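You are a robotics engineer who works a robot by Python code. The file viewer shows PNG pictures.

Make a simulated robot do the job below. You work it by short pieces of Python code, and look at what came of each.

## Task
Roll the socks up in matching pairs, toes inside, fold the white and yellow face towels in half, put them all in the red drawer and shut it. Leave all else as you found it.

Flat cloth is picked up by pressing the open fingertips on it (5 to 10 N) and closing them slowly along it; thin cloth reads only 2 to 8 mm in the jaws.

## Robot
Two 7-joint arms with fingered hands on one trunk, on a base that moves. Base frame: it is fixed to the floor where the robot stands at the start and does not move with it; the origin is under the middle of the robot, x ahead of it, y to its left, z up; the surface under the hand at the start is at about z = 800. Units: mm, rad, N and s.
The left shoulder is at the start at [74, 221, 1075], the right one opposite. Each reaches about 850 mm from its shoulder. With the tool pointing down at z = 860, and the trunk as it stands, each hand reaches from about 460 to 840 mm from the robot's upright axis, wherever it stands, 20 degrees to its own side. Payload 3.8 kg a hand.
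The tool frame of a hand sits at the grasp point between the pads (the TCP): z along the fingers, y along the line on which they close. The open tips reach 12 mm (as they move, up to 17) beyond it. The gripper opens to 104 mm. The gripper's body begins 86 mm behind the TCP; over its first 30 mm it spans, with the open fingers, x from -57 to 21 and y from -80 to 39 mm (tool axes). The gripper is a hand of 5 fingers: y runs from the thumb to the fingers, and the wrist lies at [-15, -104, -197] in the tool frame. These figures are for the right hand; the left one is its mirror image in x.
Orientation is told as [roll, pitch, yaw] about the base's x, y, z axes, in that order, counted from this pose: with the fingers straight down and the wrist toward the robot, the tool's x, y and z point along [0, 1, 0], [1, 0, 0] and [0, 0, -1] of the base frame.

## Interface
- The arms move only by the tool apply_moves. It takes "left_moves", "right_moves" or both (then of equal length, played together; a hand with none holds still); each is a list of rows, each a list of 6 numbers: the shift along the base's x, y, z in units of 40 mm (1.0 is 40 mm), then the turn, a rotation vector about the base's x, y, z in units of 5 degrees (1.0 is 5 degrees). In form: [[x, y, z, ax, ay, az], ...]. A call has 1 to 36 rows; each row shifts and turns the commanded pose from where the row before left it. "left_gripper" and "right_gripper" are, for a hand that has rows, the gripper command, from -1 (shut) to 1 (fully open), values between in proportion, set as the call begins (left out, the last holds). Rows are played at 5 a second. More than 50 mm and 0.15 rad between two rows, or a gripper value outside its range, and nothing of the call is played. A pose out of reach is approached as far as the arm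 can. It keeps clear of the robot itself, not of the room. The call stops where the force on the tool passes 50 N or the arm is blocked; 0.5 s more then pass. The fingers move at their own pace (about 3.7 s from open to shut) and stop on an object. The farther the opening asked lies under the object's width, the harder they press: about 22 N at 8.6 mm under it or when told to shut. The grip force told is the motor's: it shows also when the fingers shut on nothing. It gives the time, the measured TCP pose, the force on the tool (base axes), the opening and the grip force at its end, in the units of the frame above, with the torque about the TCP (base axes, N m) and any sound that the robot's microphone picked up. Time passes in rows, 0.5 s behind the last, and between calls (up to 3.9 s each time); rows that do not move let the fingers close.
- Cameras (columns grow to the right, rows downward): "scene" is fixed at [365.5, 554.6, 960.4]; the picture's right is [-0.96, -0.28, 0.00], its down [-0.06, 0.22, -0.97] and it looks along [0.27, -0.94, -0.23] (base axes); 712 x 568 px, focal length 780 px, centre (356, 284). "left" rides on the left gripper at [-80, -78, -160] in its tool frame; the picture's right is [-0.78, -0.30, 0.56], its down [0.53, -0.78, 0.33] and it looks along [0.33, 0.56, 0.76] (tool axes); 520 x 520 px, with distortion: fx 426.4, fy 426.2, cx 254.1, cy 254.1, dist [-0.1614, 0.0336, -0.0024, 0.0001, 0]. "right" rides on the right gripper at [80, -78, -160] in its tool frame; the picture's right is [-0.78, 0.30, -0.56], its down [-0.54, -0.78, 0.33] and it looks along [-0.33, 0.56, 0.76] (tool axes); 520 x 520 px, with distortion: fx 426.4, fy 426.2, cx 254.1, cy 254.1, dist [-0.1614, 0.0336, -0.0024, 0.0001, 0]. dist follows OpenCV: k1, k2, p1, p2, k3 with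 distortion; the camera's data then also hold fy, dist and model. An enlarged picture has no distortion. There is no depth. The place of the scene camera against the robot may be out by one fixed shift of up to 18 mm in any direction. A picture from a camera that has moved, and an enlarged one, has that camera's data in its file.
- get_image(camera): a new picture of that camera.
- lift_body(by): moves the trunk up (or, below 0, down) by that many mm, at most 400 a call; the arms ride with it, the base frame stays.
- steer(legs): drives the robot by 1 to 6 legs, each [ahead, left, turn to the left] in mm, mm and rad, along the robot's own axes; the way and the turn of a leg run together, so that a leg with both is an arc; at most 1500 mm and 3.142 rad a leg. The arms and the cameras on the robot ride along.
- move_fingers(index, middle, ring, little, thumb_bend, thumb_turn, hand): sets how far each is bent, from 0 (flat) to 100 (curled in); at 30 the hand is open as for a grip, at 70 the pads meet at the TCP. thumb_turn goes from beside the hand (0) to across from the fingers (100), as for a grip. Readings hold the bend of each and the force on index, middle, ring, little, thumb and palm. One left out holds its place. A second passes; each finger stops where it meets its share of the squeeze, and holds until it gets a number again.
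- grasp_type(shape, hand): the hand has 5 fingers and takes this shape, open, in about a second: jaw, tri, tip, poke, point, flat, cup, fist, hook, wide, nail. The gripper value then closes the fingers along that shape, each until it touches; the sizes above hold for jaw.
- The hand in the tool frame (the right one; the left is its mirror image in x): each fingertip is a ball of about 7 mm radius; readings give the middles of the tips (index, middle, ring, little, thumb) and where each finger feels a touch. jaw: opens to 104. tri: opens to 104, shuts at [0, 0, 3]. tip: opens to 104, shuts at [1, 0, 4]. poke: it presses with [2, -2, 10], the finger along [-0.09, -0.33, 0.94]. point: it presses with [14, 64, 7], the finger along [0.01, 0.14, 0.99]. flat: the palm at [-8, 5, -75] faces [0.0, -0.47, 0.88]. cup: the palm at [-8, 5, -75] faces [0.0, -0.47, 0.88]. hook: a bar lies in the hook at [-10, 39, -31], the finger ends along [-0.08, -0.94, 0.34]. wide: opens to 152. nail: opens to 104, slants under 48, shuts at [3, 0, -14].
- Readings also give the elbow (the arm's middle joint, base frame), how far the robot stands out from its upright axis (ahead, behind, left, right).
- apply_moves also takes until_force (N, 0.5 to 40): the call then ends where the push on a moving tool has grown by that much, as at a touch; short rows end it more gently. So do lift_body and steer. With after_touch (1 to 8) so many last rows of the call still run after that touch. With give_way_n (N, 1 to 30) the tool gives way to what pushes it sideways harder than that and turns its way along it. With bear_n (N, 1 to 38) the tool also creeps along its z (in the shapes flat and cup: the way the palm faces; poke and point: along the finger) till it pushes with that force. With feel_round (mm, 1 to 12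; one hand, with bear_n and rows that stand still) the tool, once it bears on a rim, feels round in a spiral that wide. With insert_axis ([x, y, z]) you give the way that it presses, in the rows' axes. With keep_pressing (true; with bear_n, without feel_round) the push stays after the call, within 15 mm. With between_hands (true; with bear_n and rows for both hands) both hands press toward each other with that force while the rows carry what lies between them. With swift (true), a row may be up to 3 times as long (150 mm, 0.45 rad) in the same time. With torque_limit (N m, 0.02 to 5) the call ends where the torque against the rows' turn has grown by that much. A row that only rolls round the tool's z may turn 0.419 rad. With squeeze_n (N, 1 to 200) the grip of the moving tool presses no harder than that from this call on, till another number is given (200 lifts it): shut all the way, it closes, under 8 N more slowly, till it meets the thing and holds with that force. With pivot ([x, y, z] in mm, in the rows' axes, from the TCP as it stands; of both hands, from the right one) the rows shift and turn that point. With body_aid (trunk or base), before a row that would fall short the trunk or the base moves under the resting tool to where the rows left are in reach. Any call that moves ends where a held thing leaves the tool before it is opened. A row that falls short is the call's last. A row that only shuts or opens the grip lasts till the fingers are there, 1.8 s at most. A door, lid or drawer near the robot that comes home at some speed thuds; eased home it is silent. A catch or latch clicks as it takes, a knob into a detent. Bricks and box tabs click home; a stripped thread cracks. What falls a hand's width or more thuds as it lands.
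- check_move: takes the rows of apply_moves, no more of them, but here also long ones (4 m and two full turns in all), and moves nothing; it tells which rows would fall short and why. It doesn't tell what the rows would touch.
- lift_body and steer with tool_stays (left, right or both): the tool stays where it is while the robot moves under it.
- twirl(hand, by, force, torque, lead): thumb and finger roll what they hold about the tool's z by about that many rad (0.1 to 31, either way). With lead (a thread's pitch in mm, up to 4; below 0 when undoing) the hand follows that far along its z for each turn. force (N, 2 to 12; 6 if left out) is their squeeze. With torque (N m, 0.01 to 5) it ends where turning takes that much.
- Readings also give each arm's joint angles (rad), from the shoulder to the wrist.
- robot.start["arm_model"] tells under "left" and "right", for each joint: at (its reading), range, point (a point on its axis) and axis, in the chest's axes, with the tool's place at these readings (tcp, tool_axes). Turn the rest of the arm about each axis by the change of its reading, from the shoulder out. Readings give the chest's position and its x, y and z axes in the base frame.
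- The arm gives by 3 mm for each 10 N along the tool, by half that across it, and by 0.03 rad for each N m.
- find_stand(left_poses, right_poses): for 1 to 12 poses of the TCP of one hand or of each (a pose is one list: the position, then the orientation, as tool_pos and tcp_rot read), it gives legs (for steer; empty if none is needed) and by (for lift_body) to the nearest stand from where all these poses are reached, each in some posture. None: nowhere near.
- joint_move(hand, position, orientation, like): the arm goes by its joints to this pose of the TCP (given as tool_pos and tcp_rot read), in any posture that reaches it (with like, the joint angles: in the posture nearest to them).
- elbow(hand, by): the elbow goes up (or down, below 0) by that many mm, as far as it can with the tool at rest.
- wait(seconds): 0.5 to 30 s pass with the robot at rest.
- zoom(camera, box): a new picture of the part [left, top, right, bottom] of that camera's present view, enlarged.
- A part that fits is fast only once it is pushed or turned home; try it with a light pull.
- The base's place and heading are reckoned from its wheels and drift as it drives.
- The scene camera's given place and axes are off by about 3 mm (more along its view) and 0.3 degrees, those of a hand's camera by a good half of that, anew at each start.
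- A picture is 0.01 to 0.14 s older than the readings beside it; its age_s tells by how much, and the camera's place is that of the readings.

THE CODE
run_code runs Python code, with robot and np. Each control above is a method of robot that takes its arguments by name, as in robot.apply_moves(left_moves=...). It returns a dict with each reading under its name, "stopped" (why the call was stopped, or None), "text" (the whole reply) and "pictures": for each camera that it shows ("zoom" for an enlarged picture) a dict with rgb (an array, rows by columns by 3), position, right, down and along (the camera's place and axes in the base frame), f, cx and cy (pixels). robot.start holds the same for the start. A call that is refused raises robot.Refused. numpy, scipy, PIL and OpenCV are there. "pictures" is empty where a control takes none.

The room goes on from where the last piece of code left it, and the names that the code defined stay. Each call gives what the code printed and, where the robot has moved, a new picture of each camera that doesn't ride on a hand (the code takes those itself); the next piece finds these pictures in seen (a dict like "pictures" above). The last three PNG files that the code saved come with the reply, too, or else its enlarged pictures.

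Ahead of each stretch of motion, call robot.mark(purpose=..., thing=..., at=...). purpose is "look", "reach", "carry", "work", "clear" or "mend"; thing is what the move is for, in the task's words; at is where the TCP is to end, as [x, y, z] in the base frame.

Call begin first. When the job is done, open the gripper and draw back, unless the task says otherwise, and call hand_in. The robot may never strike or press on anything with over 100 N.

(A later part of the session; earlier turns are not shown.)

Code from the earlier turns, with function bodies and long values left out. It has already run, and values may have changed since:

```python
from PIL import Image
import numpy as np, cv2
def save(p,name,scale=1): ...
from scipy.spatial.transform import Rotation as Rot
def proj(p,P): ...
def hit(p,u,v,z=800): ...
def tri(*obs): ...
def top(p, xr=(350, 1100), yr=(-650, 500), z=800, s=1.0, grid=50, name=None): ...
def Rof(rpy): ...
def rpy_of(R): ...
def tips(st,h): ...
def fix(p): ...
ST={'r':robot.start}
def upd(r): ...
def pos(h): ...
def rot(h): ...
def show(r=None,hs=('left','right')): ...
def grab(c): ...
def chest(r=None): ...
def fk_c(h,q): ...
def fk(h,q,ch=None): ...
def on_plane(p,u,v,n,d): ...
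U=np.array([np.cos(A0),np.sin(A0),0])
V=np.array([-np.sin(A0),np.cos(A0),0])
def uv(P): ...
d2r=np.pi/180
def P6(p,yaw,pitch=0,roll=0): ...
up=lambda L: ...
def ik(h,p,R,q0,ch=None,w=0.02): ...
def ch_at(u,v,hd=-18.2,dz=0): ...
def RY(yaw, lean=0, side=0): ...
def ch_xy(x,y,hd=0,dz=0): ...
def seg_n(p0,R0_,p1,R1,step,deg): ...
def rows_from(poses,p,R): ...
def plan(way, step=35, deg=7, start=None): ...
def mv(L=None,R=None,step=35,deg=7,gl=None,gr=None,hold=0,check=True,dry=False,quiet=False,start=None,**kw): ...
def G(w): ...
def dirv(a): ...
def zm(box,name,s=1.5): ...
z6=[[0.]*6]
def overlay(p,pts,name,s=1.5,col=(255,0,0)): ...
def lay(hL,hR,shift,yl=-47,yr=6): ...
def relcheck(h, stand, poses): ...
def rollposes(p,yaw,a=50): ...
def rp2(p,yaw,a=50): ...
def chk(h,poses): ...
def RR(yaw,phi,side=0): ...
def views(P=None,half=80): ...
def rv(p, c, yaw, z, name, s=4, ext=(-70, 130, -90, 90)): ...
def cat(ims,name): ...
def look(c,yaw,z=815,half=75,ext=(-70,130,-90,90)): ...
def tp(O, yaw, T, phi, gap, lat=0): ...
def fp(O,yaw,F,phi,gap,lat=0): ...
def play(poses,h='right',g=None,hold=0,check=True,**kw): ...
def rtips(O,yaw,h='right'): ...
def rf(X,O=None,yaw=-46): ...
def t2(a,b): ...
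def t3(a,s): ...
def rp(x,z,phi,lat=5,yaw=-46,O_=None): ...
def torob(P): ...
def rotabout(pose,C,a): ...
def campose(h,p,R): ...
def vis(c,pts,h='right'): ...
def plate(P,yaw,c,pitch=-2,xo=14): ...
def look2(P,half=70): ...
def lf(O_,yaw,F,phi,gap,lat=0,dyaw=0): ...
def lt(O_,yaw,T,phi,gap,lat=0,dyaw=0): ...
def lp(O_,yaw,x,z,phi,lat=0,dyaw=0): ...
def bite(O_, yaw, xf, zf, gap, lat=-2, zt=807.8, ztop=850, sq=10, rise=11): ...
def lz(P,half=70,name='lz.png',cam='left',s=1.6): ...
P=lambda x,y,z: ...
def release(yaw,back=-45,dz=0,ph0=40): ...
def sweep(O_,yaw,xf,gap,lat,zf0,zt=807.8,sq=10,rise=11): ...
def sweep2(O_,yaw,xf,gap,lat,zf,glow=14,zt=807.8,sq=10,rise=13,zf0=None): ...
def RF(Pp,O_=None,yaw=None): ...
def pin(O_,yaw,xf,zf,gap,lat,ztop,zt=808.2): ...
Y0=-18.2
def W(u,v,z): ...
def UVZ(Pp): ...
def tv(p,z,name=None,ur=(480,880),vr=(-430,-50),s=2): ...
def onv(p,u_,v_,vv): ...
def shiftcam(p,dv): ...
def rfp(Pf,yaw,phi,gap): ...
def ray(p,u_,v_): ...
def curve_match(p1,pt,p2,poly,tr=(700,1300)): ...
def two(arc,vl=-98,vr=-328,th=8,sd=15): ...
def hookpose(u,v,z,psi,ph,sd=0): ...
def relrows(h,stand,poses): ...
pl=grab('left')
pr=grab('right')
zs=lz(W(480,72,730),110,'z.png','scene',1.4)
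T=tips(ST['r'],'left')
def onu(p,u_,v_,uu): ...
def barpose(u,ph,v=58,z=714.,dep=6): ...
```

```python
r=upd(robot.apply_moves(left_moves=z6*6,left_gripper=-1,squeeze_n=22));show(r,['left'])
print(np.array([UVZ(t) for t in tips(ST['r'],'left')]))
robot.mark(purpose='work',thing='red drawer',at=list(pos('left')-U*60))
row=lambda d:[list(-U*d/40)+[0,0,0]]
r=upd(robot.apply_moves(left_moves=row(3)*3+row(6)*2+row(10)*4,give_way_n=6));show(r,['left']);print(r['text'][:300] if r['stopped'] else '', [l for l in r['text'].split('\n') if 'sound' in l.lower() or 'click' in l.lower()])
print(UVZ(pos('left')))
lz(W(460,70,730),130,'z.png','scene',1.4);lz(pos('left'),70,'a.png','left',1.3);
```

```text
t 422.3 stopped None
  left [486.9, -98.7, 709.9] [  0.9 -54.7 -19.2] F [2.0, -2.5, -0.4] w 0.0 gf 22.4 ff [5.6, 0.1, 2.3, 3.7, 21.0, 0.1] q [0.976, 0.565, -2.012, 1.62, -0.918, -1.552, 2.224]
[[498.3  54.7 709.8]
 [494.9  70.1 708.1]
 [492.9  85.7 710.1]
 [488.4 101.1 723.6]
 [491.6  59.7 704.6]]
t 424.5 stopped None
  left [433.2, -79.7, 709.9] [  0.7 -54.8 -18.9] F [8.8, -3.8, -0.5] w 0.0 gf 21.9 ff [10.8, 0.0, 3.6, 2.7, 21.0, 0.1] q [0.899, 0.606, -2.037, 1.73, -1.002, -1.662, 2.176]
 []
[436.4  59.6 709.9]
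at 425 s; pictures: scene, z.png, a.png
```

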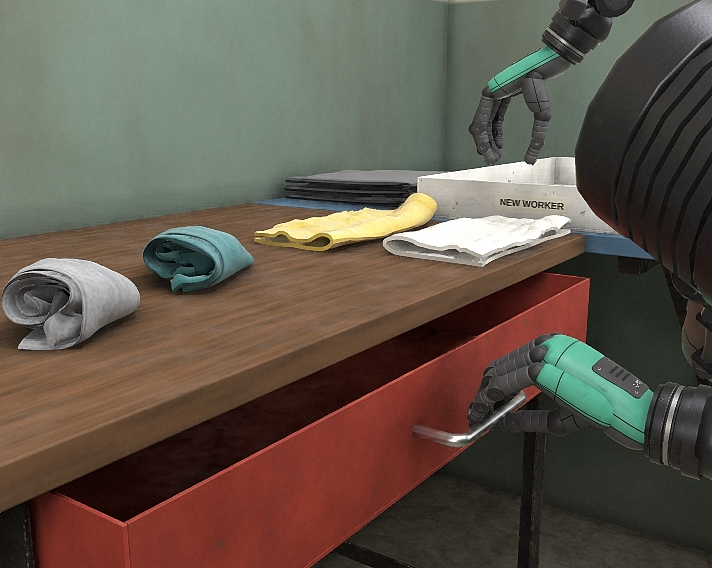

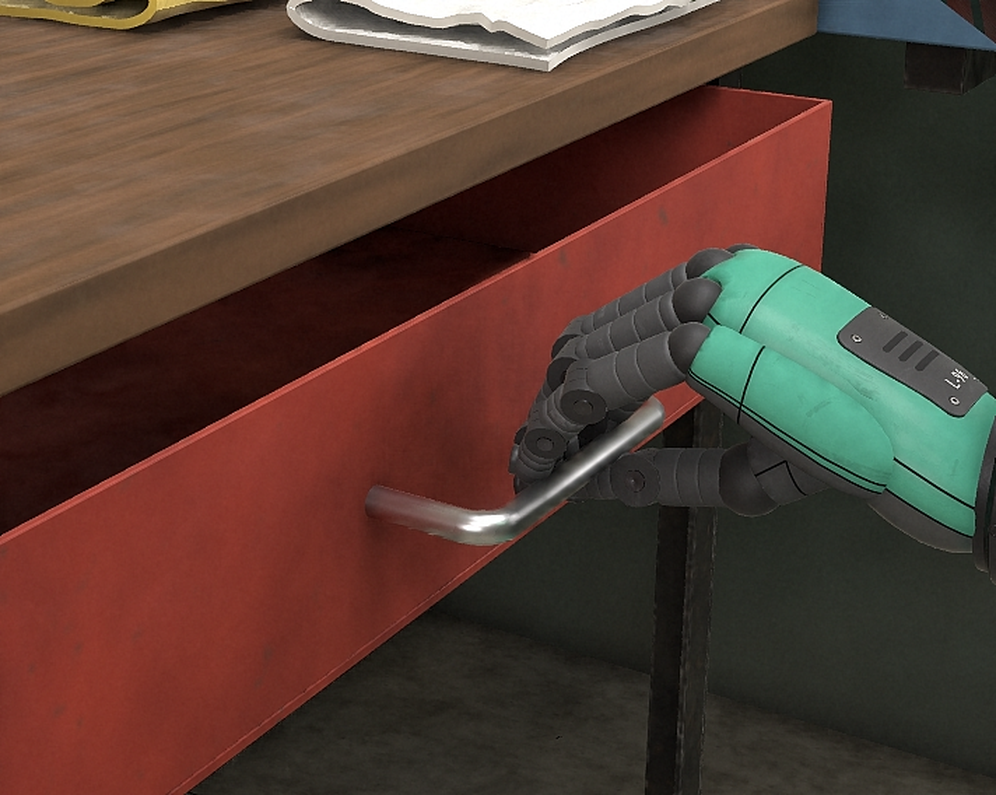

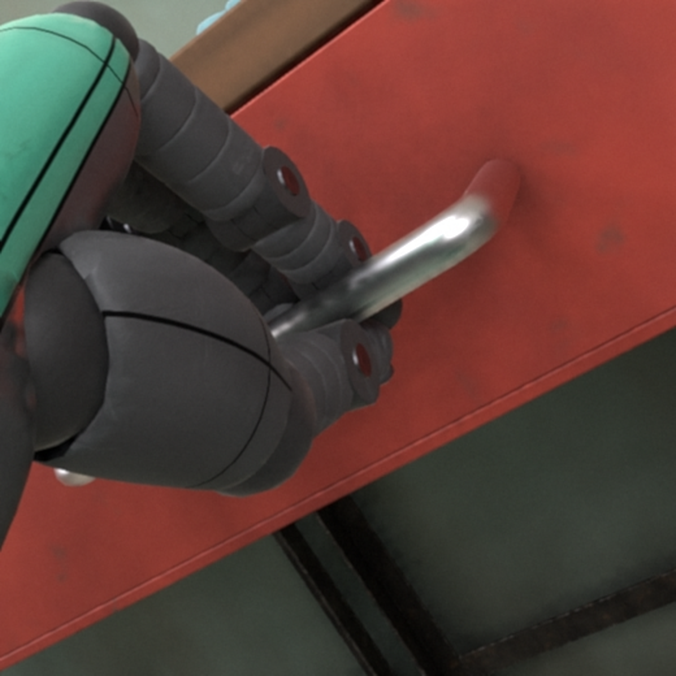

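```python
Rn=rot('left');pn=pos('left');bt=np.array([0,2,-7.]);B0=pn+Rn@bt;print(UVZ(B0))
def bp(d,dph):
    R=Rot.from_rotvec(V*dph*d2r).as_matrix()@Rn;return (B0-U*d-R@bt,R)
way=[bp(30,5),bp(80,22),bp(130,34),bp(170,37),bp(205,37)]
robot.mark(purpose='work',thing='red drawer',at=list(way[-1][0]))
r=mv(L=way,step=10,deg=4,until_force=14,hold=1)
print(UVZ(pos('left')),r['left_elbow'])
pl=grab('left');pr=grab('right');cat([Image.fromarray(pl['rgb']).resize((780,780)),Image.fromarray(pr['rgb']).resize((780,780))],'l.png')
```

```text
[431.9  59.6 715.6]
Traceback (most recent call last):
  File "code153", line 6, in <module>
    r=mv(L=way,step=10,deg=4,until_force=14,hold=1)
  File "code12", line 33, in mv
    if 'every row is in reach' not in t: raise RuntimeError(t)
                                         ^^^^^^^^^^^^^^^^^^^^^
RuntimeError: left hand would fall short: row 2, 3, 4, 5, 6, 7, 8, 9, 10, 11, 12, 13, 14, 15, 16, 17, 18, 19, 20, 21, 22, 23, 24, 25 (row 2: the arm would meet the robot's body; short by 8.0 mm and 0.017 rad; no clear posture reaches the last pose from here; it does with the base -71.0 mm ahead and 71.0 to the left; it does with the tool turned by [0.087, 0.244, 0.0] rad about the base axes; with body_aid the robot looks for a place from which the rows are in reach)
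left fingertips at the last pose, as now bent (base frame): [[232.0, -21.0, 707.0], [233.0, -2.0, 708.0], [238.0, 12.0, 710.0], [247.0, 26.0, 724.0], [225.0, -12.0, 706.0]]
at 425 s; pictures: scene
```

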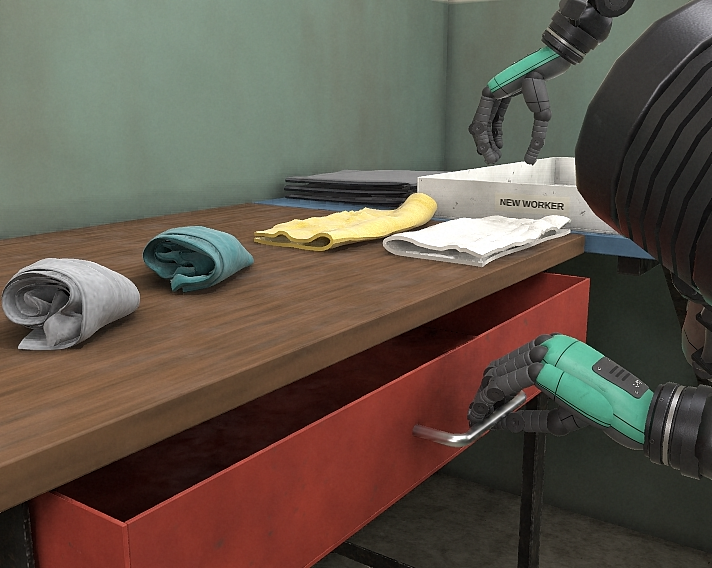

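```python
for way in ([bp(5,15),bp(30,30),bp(70,38),bp(120,40),bp(150,40),bp(170,40),bp(190,40),bp(205,40)],
            [bp(5,15),bp(30,30),bp(70,42),bp(120,48),bp(150,48),bp(170,48),bp(190,48),bp(205,48)],
            [bp(5,15),bp(30,30),bp(70,45),bp(120,54),bp(150,54),bp(170,54),bp(190,54),bp(205,54)]):
    print(robot.check_move(left_moves=rows_from(way,pos('left'),rot('left')))['text'].split('\n')[0][:400])
```

```text
every row is in reach
every row is in reach
every row is in reach
at 425 s; pictures: scene
```

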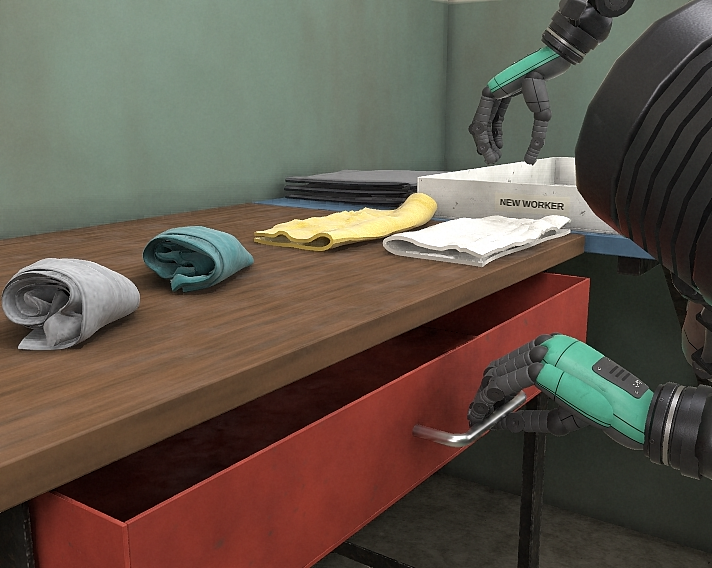

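```python
way=[bp(5,15),bp(30,30),bp(70,38),bp(120,40),bp(205,40)]
r=mv(L=way,step=10,deg=4,until_force=14,hold=1)
print(UVZ(pos('left')),r['left_elbow'])
pl=grab('left');pr=grab('right');cat([Image.fromarray(pl['rgb']).resize((780,780)),Image.fromarray(pr['rgb']).resize((780,780))],'l.png')
```

```text
t 433.9 stopped None
  left [234.1, -11.8, 705.7] [  0.6 -15.1 -18.7] F [12.2, 3.5, -5.5] w 0.0 gf 22.2 ff [11.3, 0.1, 3.2, 3.1, 23.9, 0.0] q [0.757, 0.81, -2.101, 2.353, -0.656, -1.723, 1.902]
[226.1  61.9 705.7] [281.1, 305.9, 954.0]
at 434 s; pictures: scene, l.png
```

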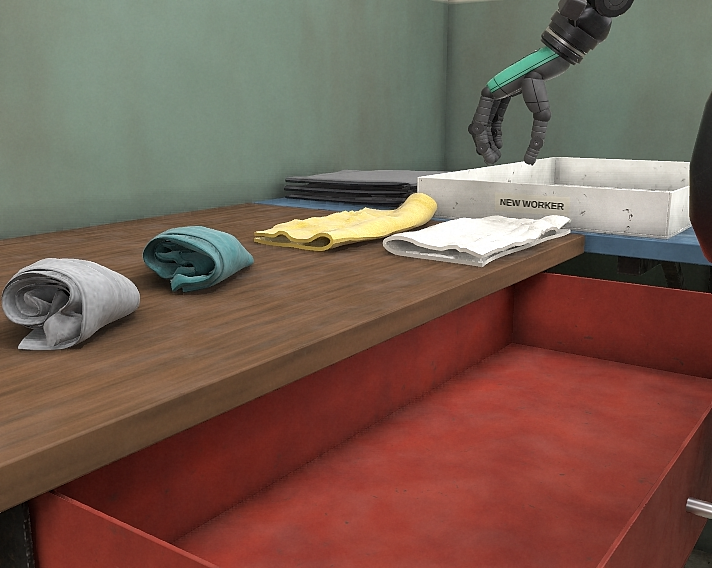

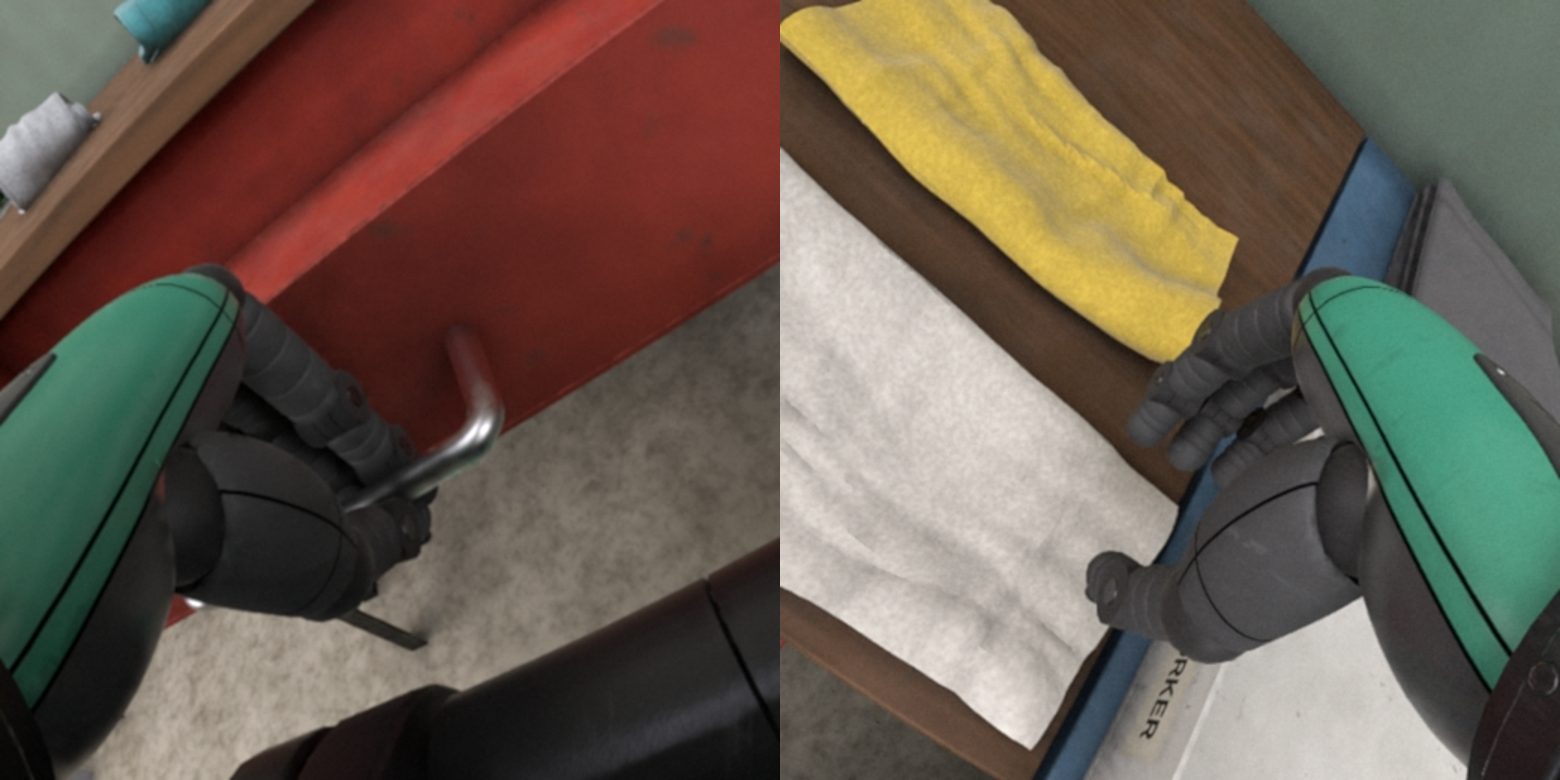

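```python
sc=grab('scene')
for nm,pt,z in (('right wall top',(560,275),765),('right wall top',(700,289),765),('left wall top',(60,494),765),('left wall top',(230,566),765),('panel top',(710,408),765),('panel top',(603,565),765)):
    print(nm,UVZ(hit(sc,*pt,z)))
vr_=UVZ(hit(sc,620,281,765))[1]
print('floor corner',onv(sc,513,343,vr_),onv(sc,710,378,vr_))
for z in (668,672): print('back line',UVZ(hit(sc,513,343,z)),UVZ(hit(sc,177,540,z)))
robot.mark(purpose='clear',thing='red drawer handle',at=list(W(250,70,830)))
mv(L=[(pos('left')+U*1.5,rot('left'))],step=0.4,gl=G(21),hold=1)
pn=pos('left');Rn=rot('left')
mv(L=[(pn-Rn[:,2]*28,Rn),(W(228,70,790),RY(Y0,-8)),(W(290,90,860),RY(Y0+2,-5))],step=[7,16,22],until_force=10)
print(UVZ(pos('left')),ST['r']['left_elbow'])
pl=grab('left');save(pl,'l.png',1.6)
```

```text
right wall top [ 499.2 -264.8  765. ]
right wall top [ 344.3 -282.4  765. ]
left wall top [529.7 409.8 765. ]
left wall top [408.8 407.8 765. ]
panel top [266.6  85.8 765. ]
panel top [270.1 312.6 765. ]
floor corner [ 558.3 -272.7  666.6] [ 322.7 -272.7  667.2]
back line [ 556.6 -268.5  668. ] [567.9 297.1 668. ]
back line [ 551.7 -256.5  672. ] [562.9 301.6 672. ]
t 436.9 stopped None
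  left [225.8, -12.3, 709.5] [ -0.2 -15.3 -17.9] F [-8.4, 4.4, 0.0] w 21.9 gf 0.1 ff [0.1, 9.5, 0.0, 0.1, 0.1, 0.1] q [0.737, 0.803, -2.1, 2.36, -0.674, -1.742, 1.909]
Traceback (most recent call last):
  File "code156", line 10, in <module>
    mv(L=[(pn-Rn[:,2]*28,Rn),(W(228,70,790),RY(Y0,-8)),(W(290,90,860),RY(Y0+2,-5))],step=[7,16,22],until_force=10)
    ~~^^^^^^^^^^^^^^^^^^^^^^^^^^^^^^^^^^^^^^^^^^^^^^^^^^^^^^^^^^^^^^^^^^^^^^^^^^^^^^^^^^^^^^^^^^^^^^^^^^^^^^^^^^^^
  File "code12", line 33, in mv
    if 'every row is in reach' not in t: raise RuntimeError(t)
                                         ^^^^^^^^^^^^^^^^^^^^^
RuntimeError: left hand would fall short: row 6, 7, 8, 9, 10, 11, 12, 13 (row 6: joint 4 at its end (1 is at the shoulder); short by 16.0 mm and 0.035 rad; the last pose is in reach with the trunk moved by 100.0 mm; with body_aid the robot looks for a place from which the rows are in reach)
left fingertips at the last pose, as now bent (base frame): [[323.0, -18.0, 858.0], [328.0, -2.0, 858.0], [332.0, 14.0, 863.0], [338.0, 28.0, 875.0], [290.0, -2.0, 857.0]]
at 437 s; pictures: scene
```

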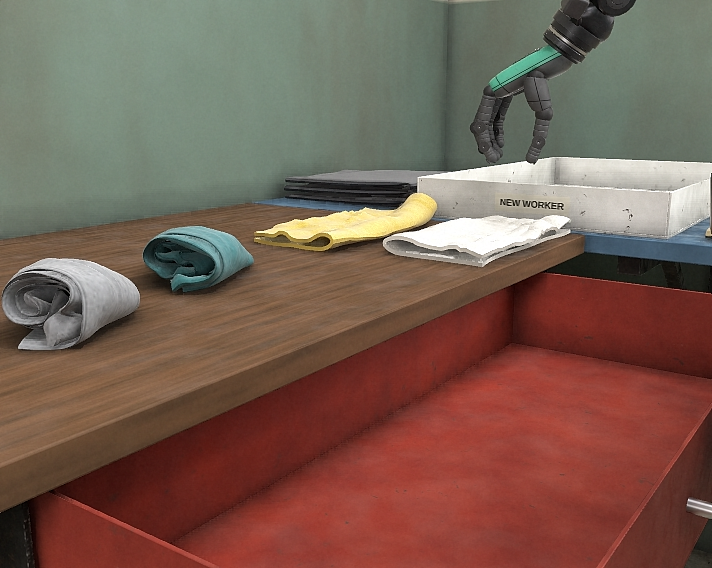

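```python
way=[(W(213,60,737),RY(Y0,-14)),(W(222,58,765),RY(Y0,3)),(W(240,52,795),RY(Y0,16)),(W(330,30,850),RY(Y0,14))]
mv(L=way,step=[7,10,12,25],dry=True)
way2=[(W(213,60,737),RY(Y0,-14)),(W(222,50,765),RY(Y0,8)),(W(245,40,795),RY(Y0,22)),(W(330,10,850),RY(Y0,16))]
mv(L=way2,step=[7,10,12,25],dry=True)
```

```text
16 rows left hand would fall short: row 6, 7, 8, 9, 10, 11, 12, 13, 14, 15, 16 (row 6: joint 4 at its end (1 is at the shoulder); short by 4.0 mm and 0.035 rad; another posture of the arm reaches the last pose; with body_aid the robot looks for a place from which the rows are in reach)
left fingertips at the last pose, as now bent (base frame): [[340.0, -87.0, 842.0], [346.0, -71.0, 842.0], [352.0, -56.0, 846.0], [361.0, -44.0, 857.0], [309.0, -71.0, 852.0]]
18 rows left hand would fall short: row 7, 8, 9, 10, 11, 12, 13, 14, 15, 16, 17, 18 (row 7: joint 4 at its end (1 is at the shoulder); short by 8.0 mm and 0.087 rad; another posture of the arm reaches the last pose; with body_aid the robot looks for a place from which the rows are in reach)
left fingertips at the last pose, as now bent (base frame): [[334.0, -106.0, 842.0], [340.0, -90.0, 842.0], [346.0, -75.0, 846.0], [356.0, -63.0, 857.0], [304.0, -90.0, 853.0]]
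at 437 s; pictures: scene
```

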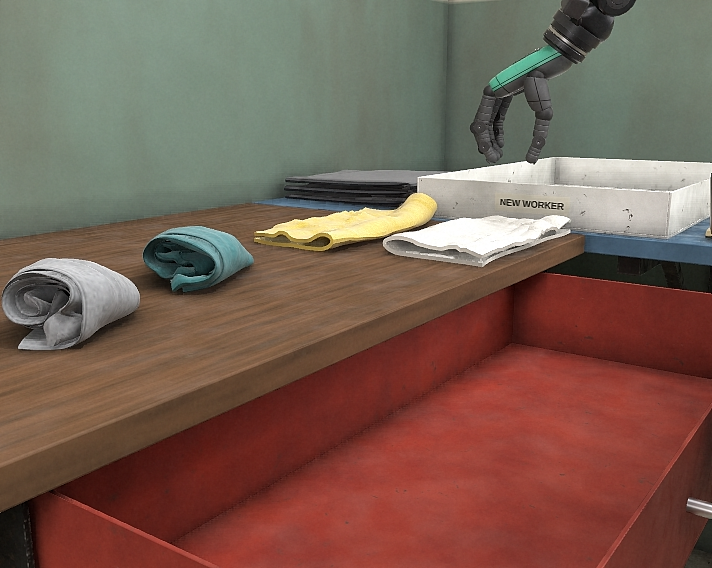

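```python
cands=[[(W(214,58,735),RY(Y0,-14)),(W(222,10,762),RY(Y0,-4)),(W(238,-35,792),RY(Y0-3,8)),(W(330,-80,845),RY(Y0-8,6))],
       [(W(214,58,735),RY(Y0,-14)),(W(220,0,755),RY(Y0,-8)),(W(235,-60,790),RY(Y0-3,0)),(W(330,-100,845),RY(Y0-8,0))],
       [(W(214,58,735),RY(Y0,-14)),(W(222,20,755),RY(Y0,5)),(W(240,-10,785),RY(Y0,24)),(W(330,-60,830),RY(Y0-5,15))]]
for w_ in cands: mv(L=w_,step=[7,14,16,25],dry=True)
```

```text
17 rows left hand would fall short: row 7, 8, 9, 10, 11, 12, 13, 14, 15, 16, 17 (row 7: the arm would meet the robot's body; short by 13.0 mm and 0.035 rad; another posture of the arm reaches the last pose; with body_aid the robot looks for a place from which the rows are in reach)
left fingertips at the last pose, as now bent (base frame): [[306.0, -194.0, 840.0], [313.0, -179.0, 840.0], [321.0, -165.0, 844.0], [330.0, -153.0, 856.0], [276.0, -173.0, 845.0]]
19 rows left hand would fall short: row 8, 9, 10, 11, 12, 13, 14, 15, 16, 17, 18, 19 (row 8: the arm would meet the robot's body; short by 3.0 mm and 0.0 rad; another posture of the arm reaches the last pose; with body_aid the robot looks for a place from which the rows are in reach)
left fingertips at the last pose, as now bent (base frame): [[300.0, -213.0, 842.0], [307.0, -198.0, 842.0], [314.0, -184.0, 846.0], [323.0, -171.0, 858.0], [270.0, -192.0, 843.0]]
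16 rows left hand would fall short: row 6, 7, 8, 9, 10, 11, 12, 13, 14, 15, 16 (row 6: the arm would meet the robot's body; short by 5.0 mm and 0.035 rad; another posture of the arm reaches the last pose; with body_aid the robot looks for a place from which the rows are in reach)
left fingertips at the last pose, as now bent (base frame): [[311.0, -174.0, 822.0], [318.0, -158.0, 822.0], [325.0, -144.0, 826.0], [336.0, -132.0, 837.0], [282.0, -155.0, 833.0]]
at 437 s; pictures: scene
```

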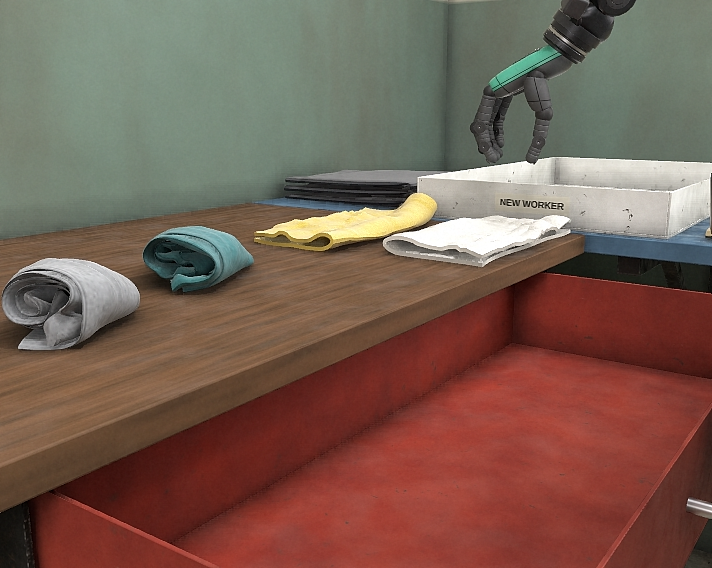

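```python
import inspect
s=grab('scene');save(s,'s.png',1.4)
a=grab('left');b=grab('right')
I=lambda p,k:Image.fromarray(np.asarray(p['rgb']).astype('uint8')).resize((int(p['rgb'].shape[1]*k),int(p['rgb'].shape[0]*k)),Image.LANCZOS)
cat([I(a,1.4),I(b,1.4)],'l.png')
print(robot.start['arm_model']['left'])
print(UVZ(pos('left')),UVZ(pos('right')))
```

```text
{'at': [1.08298, 0.76655, -0.83374, 1.94028, 0.65607, -1.49121, 0.84596], 'range': [[-1.15192, 2.96706], [-0.40143, 2.56563], [-2.56563, 2.56563], [0.03491, 2.51327], [-2.86234, 2.86234], [-2.00713, 2.00713], [-3.00197, 3.00197]], 'point': [[39.7, 152.1, 0.2], [39.7, 221.1, 0.2], [95.4, 281.9, -29.4], [248.2, 407.9, -87.9], [325.1, 342.8, -46.1], [433.7, 176.0, 54.6], [475.8, 176.3, 19.2]], 'axis': [[0.0, -1.0, 0.0], [0.4684, 0.0, 0.8835], [-0.6364, -0.6936, 0.3374], [0.065, -0.4842, -0.8726], [-0.4869, 0.7479, -0.4512], [-0.4798, -0.6607, -0.5773], [-0.7663, -0.0049, 0.6424]], 'slides': [False, False, False, False, False, False, False], 'tcp': [579.9, 162.2, -114.1], 'tool_axes': [[-0.0018, 1.0, 0.0055], [0.9743, 0.0005, 0.2254], [0.2254, 0.0058, -0.9743]]}
[218.3  58.8 709.5] [ 590.7 -318.3  906.2]
at 437 s; pictures: s.png, l.png
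```

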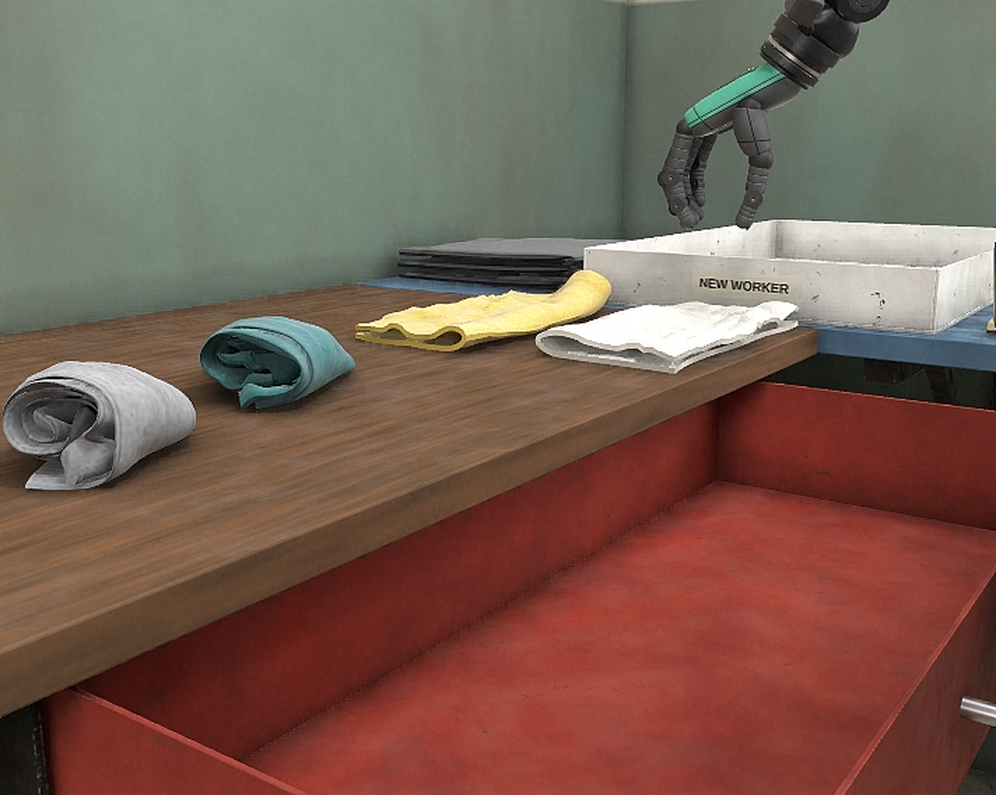

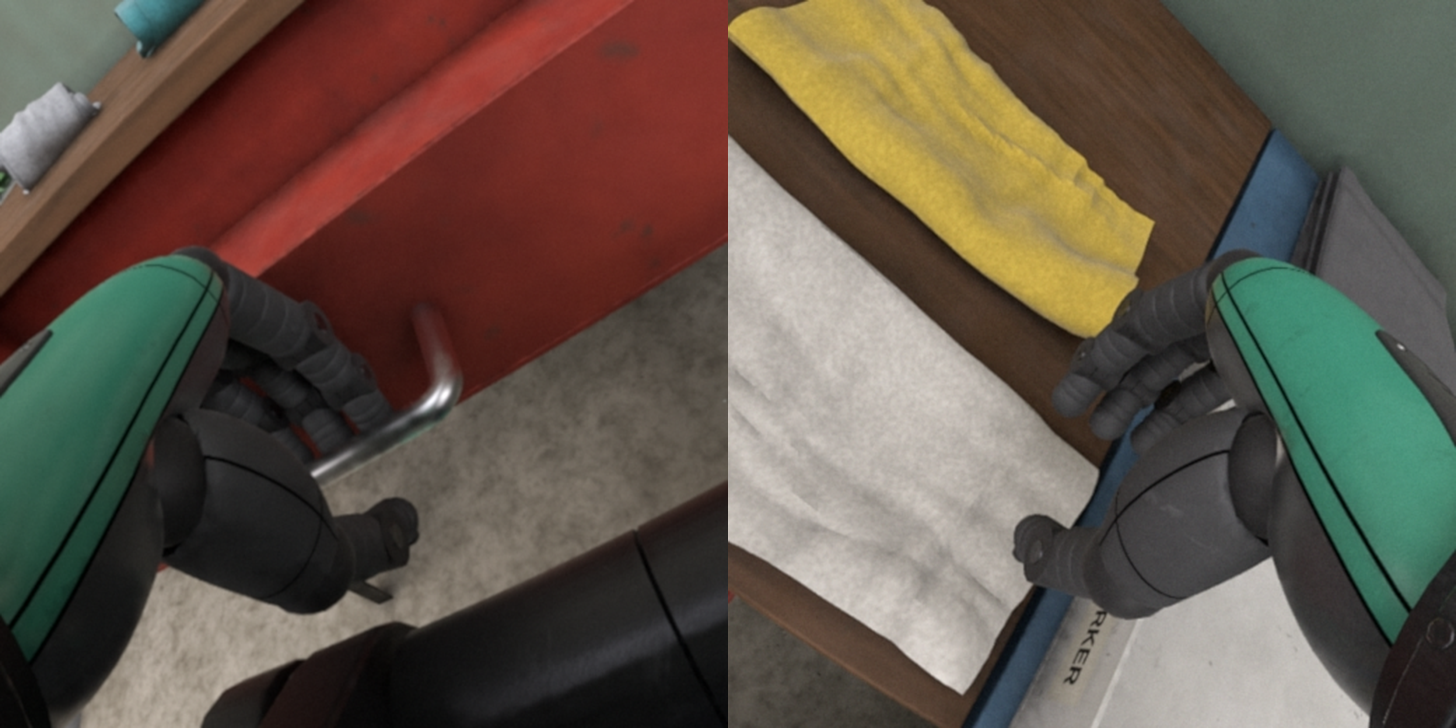

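```python
robot.mark(purpose="clear",thing="red drawer handle",at=[float(x) for x in W(214,58,805)])
mv(L=[(W(214.5,58.5,716),RY(Y0,-15)),(W(214,58,735),RY(Y0,-15))],step=12)
r=upd(robot.lift_body(by=70));show(r)
print(UVZ(pos('left')),UVZ(pos('right')),r['chest position'],r['trunk travel left (down, up)'],r['stands out'])
print(UVZ(tips(ST['r'],'left')[0]),UVZ(tips(ST['r'],'left')[4]))
a=grab('left');b=grab('right');cat([I(a,1.4),I(b,1.4)],'l.png')
tv(b,808,'t.png',ur=(480,880),vr=(-430,-50))
```

```text
t 438.0 stopped None
  left [225.9, -13.4, 735.4] [  0.4 -14.4 -18.6] F [0.1, -0.3, -0.8] w 22.7 gf 0.1 ff [0.0, 0.1, 0.0, 0.1, 0.0, 0.1] q [0.698, 0.841, -2.033, 2.45, -0.675, -1.756, 1.812]
t 439.5 stopped None
  left [225.8, -13.7, 804.3] [  0.4 -14.6 -18.8] F [0.2, -0.7, 0.0] w 21.9 gf 0.1 ff [0.0, 0.0, 0.1, 0.0, 0.0, 0.0] q [-0.115, 0.885, -1.272, 2.424, -0.853, -1.396, 1.482]
  right [462.6, -487.6, 974.0] [  0.4  -0.1 -10. ] F [0.4, -0.6, -0.2] w 36.2 gf 0.0 ff [0.0, 0.0, 0.1, 0.0, 0.0, 0.0] q [1.222, 1.031, -1.155, 1.634, 1.089, -1.037, 0.473]
[218.8  57.5 804.3] [ 591.8 -318.7  974. ] [-15.9, -32.5, 1221.1] [-291.0, 165.0] [650.0, 360.0, 490.0, 530.0]
[237.7  51.9 804.8] [202.3  57.4 797.1]
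at 439 s; pictures: scene, l.png, t.png
```

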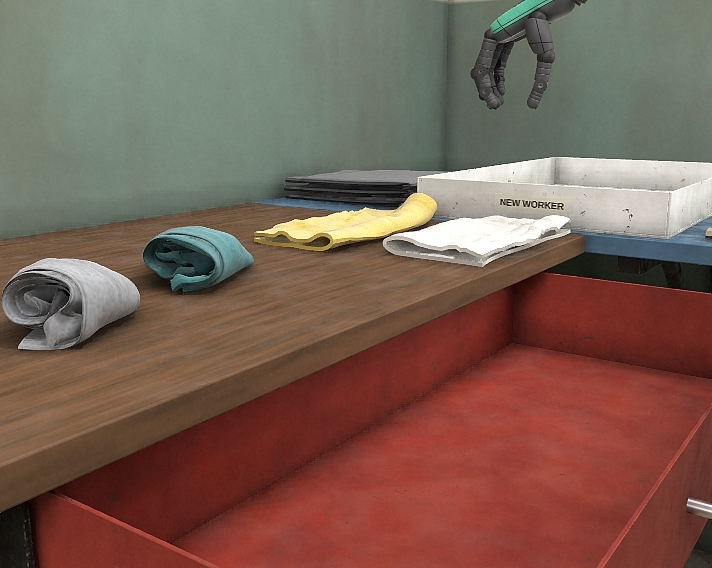

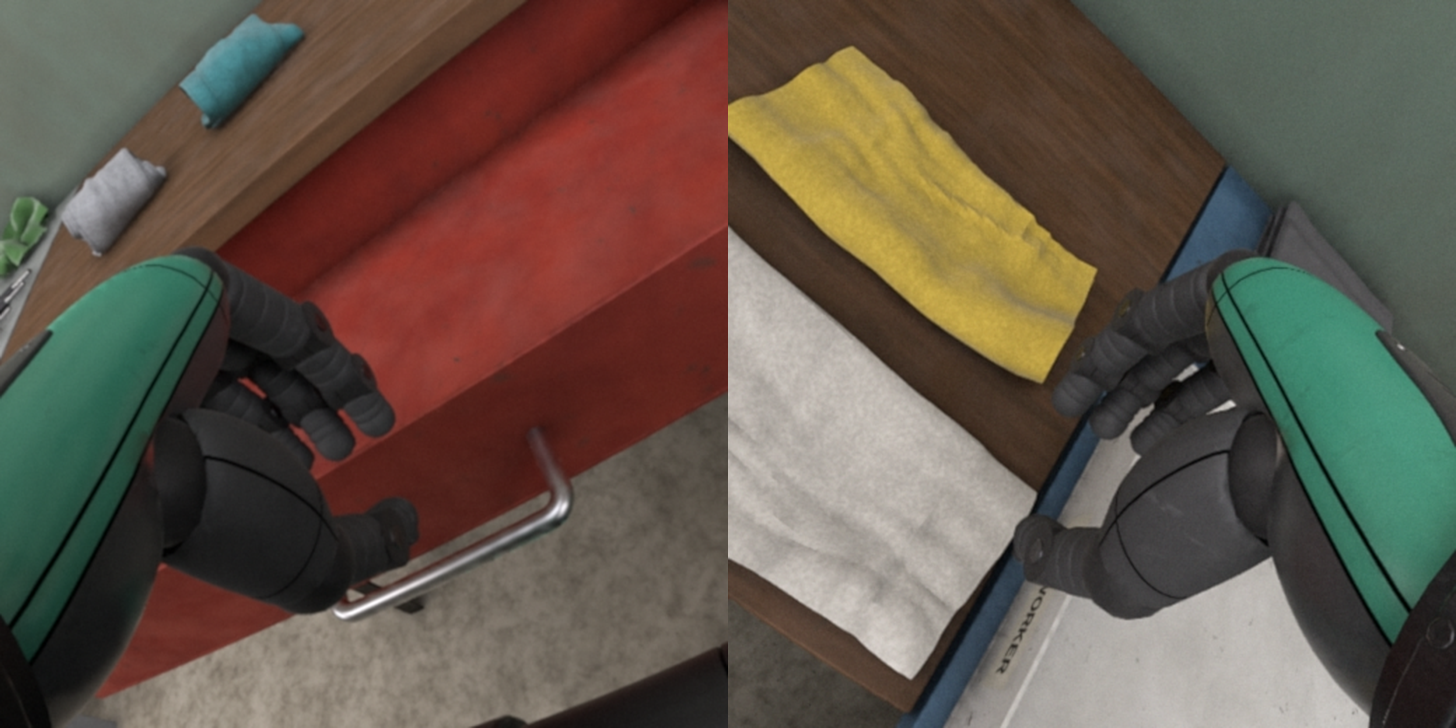

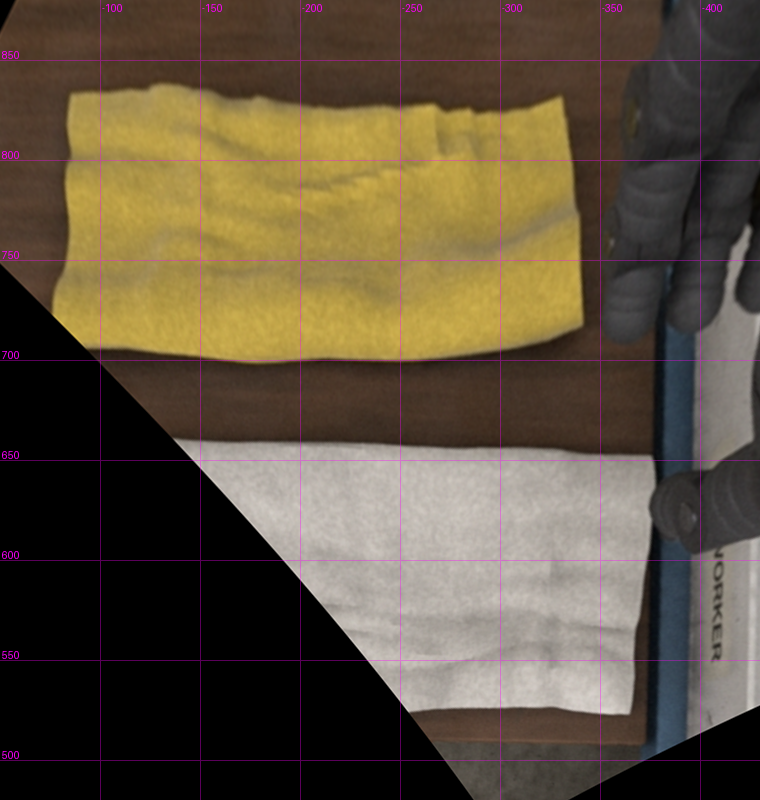

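```python
def tw(arc,vl,vr,th=12,du=-4):
    return dict(L=[(W(u,vl+dv,z),RY(Y0-th,ph,0)) for u,dv,z,ph in arc],R=[(W(u+du,vr+dv,z),RY(Y0+th,ph,0)) for u,dv,z,ph in arc])
def ck2(d):
    rl=rows_from(d['L'],pos('left'),rot('left'));rr=rows_from(d['R'],pos('right'),rot('right'))
    t=robot.check_move(left_moves=rl,right_moves=rr)['text'];return t[:900]
d=tw([(645,0,860,0),(645,0,814,0)],-137,-335)
d['L'].insert(0,(W(420,0,880),RY(Y0-5,-5)));d['R'].insert(0,(W(610,-325,930),RY(Y0+10,0)))
print(ck2(d))
d2=tw([(645,0,860,0),(645,0,814,0),(600,20,930,10),(420,130,930,15),(295,130,800,20),(292,130,772,20),(385,130,682,20)],-137,-335)
d2['L'].insert(0,(W(420,0,880),RY(Y0-5,-5)));d2['R'].insert(0,(W(610,-325,930),RY(Y0+10,0)))
print(ck2(d2))
```

```text
every row is in reach
left fingertips at the last pose, as now bent (base frame): [[582.0, -346.0, 811.0], [590.0, -331.0, 811.0], [599.0, -317.0, 815.0], [608.0, -305.0, 827.0], [554.0, -323.0, 812.0]]
right fingertips at the last pose, as now bent (base frame): [[530.0, -515.0, 812.0], [528.0, -532.0, 812.0], [527.0, -549.0, 816.0], [527.0, -564.0, 828.0], [478.0, -516.0, 813.0]]
every row is in reach
left fingertips at the last pose, as now bent (base frame): [[374.0, -140.0, 673.0], [382.0, -125.0, 673.0], [391.0, -112.0, 677.0], [404.0, -102.0, 688.0], [348.0, -118.0, 687.0]]
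right fingertips at the last pose, as now bent (base frame): [[320.0, -310.0, 671.0], [319.0, -327.0, 671.0], [319.0, -344.0, 675.0], [324.0, -360.0, 686.0], [273.0, -311.0, 690.0]]
at 439 s; pictures: scene
```

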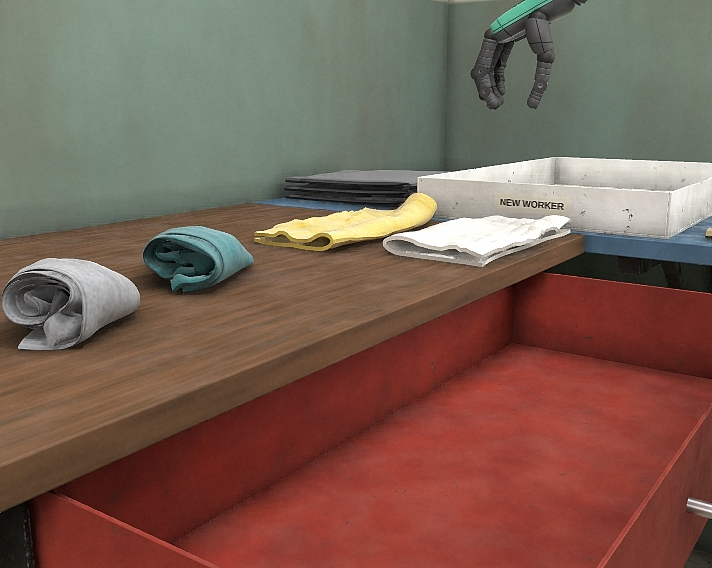

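```python
robot.mark(purpose="reach",thing="white face towel",at=[float(x) for x in W(645,-137,814)])
L=[(W(330,30,850),RY(Y0-3,-10)),(W(480,-40,885),RY(Y0-8,-4)),(W(600,-115,875),RY(Y0-12,1)),(W(646,-137,848),RY(Y0-12,2))]
R=[(W(603,-322,945),RY(Y0+9,0)),(W(618,-327,910),RY(Y0+10,1)),(W(633,-332,875),RY(Y0+12,2)),(W(641,-334,850),RY(Y0+12,2))]
mv(L=L,R=R,step=38,gl=G(34),gr=G(34))
a=grab('left');b=grab('right');cat([I(a,1.4),I(b,1.4)],'l.png')
cat([tv(a,810,None,ur=(490,760),vr=(-410,-60),s=2),tv(b,810,None,ur=(490,760),vr=(-410,-60),s=2)],'t.png')
for h in('left','right'): print(h,[UVZ(t) for t in tips(ST['r'],h)])
lz(W(620,-230,820),190,'z.png','scene',1.3)
```

```text
t 443.1 stopped None
  left [570.5, -331.9, 849.3] [ -0.3   1.9 -30.4] F [0.1, -0.4, -0.6] w 34.3 gf 0.1 ff [0.0, 0.1, 0.0, 0.0, 0.1, 0.0] q [1.182, -0.243, -1.066, 0.52, 0.494, -0.927, 0.611]
  right [504.8, -517.1, 851.7] [-0.3  2.  -6. ] F [0.5, -0.9, -0.2] w 35.1 gf 0.1 ff [0.0, 0.0, 0.0, 0.1, 0.0, 0.0] q [1.122, 0.782, -1.204, 1.154, 1.15, -0.806, 0.155]
left [array([ 667.6, -148. ,  843.8]), array([ 672. , -131.4,  844. ]), array([ 674.6, -115.9,  848.9]), array([ 680.5, -101.7,  860.5]), array([ 621.5, -132.6,  846.9])]
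right [array([ 662.5, -322.6,  846.2]), array([ 666.4, -338.9,  847.2]), array([ 671.2, -355.4,  851.5]), array([ 676.1, -369.7,  863.4]), array([ 616.3, -339.4,  850.2])]
at 443 s; pictures: scene, l.png, t.png, z.png
```

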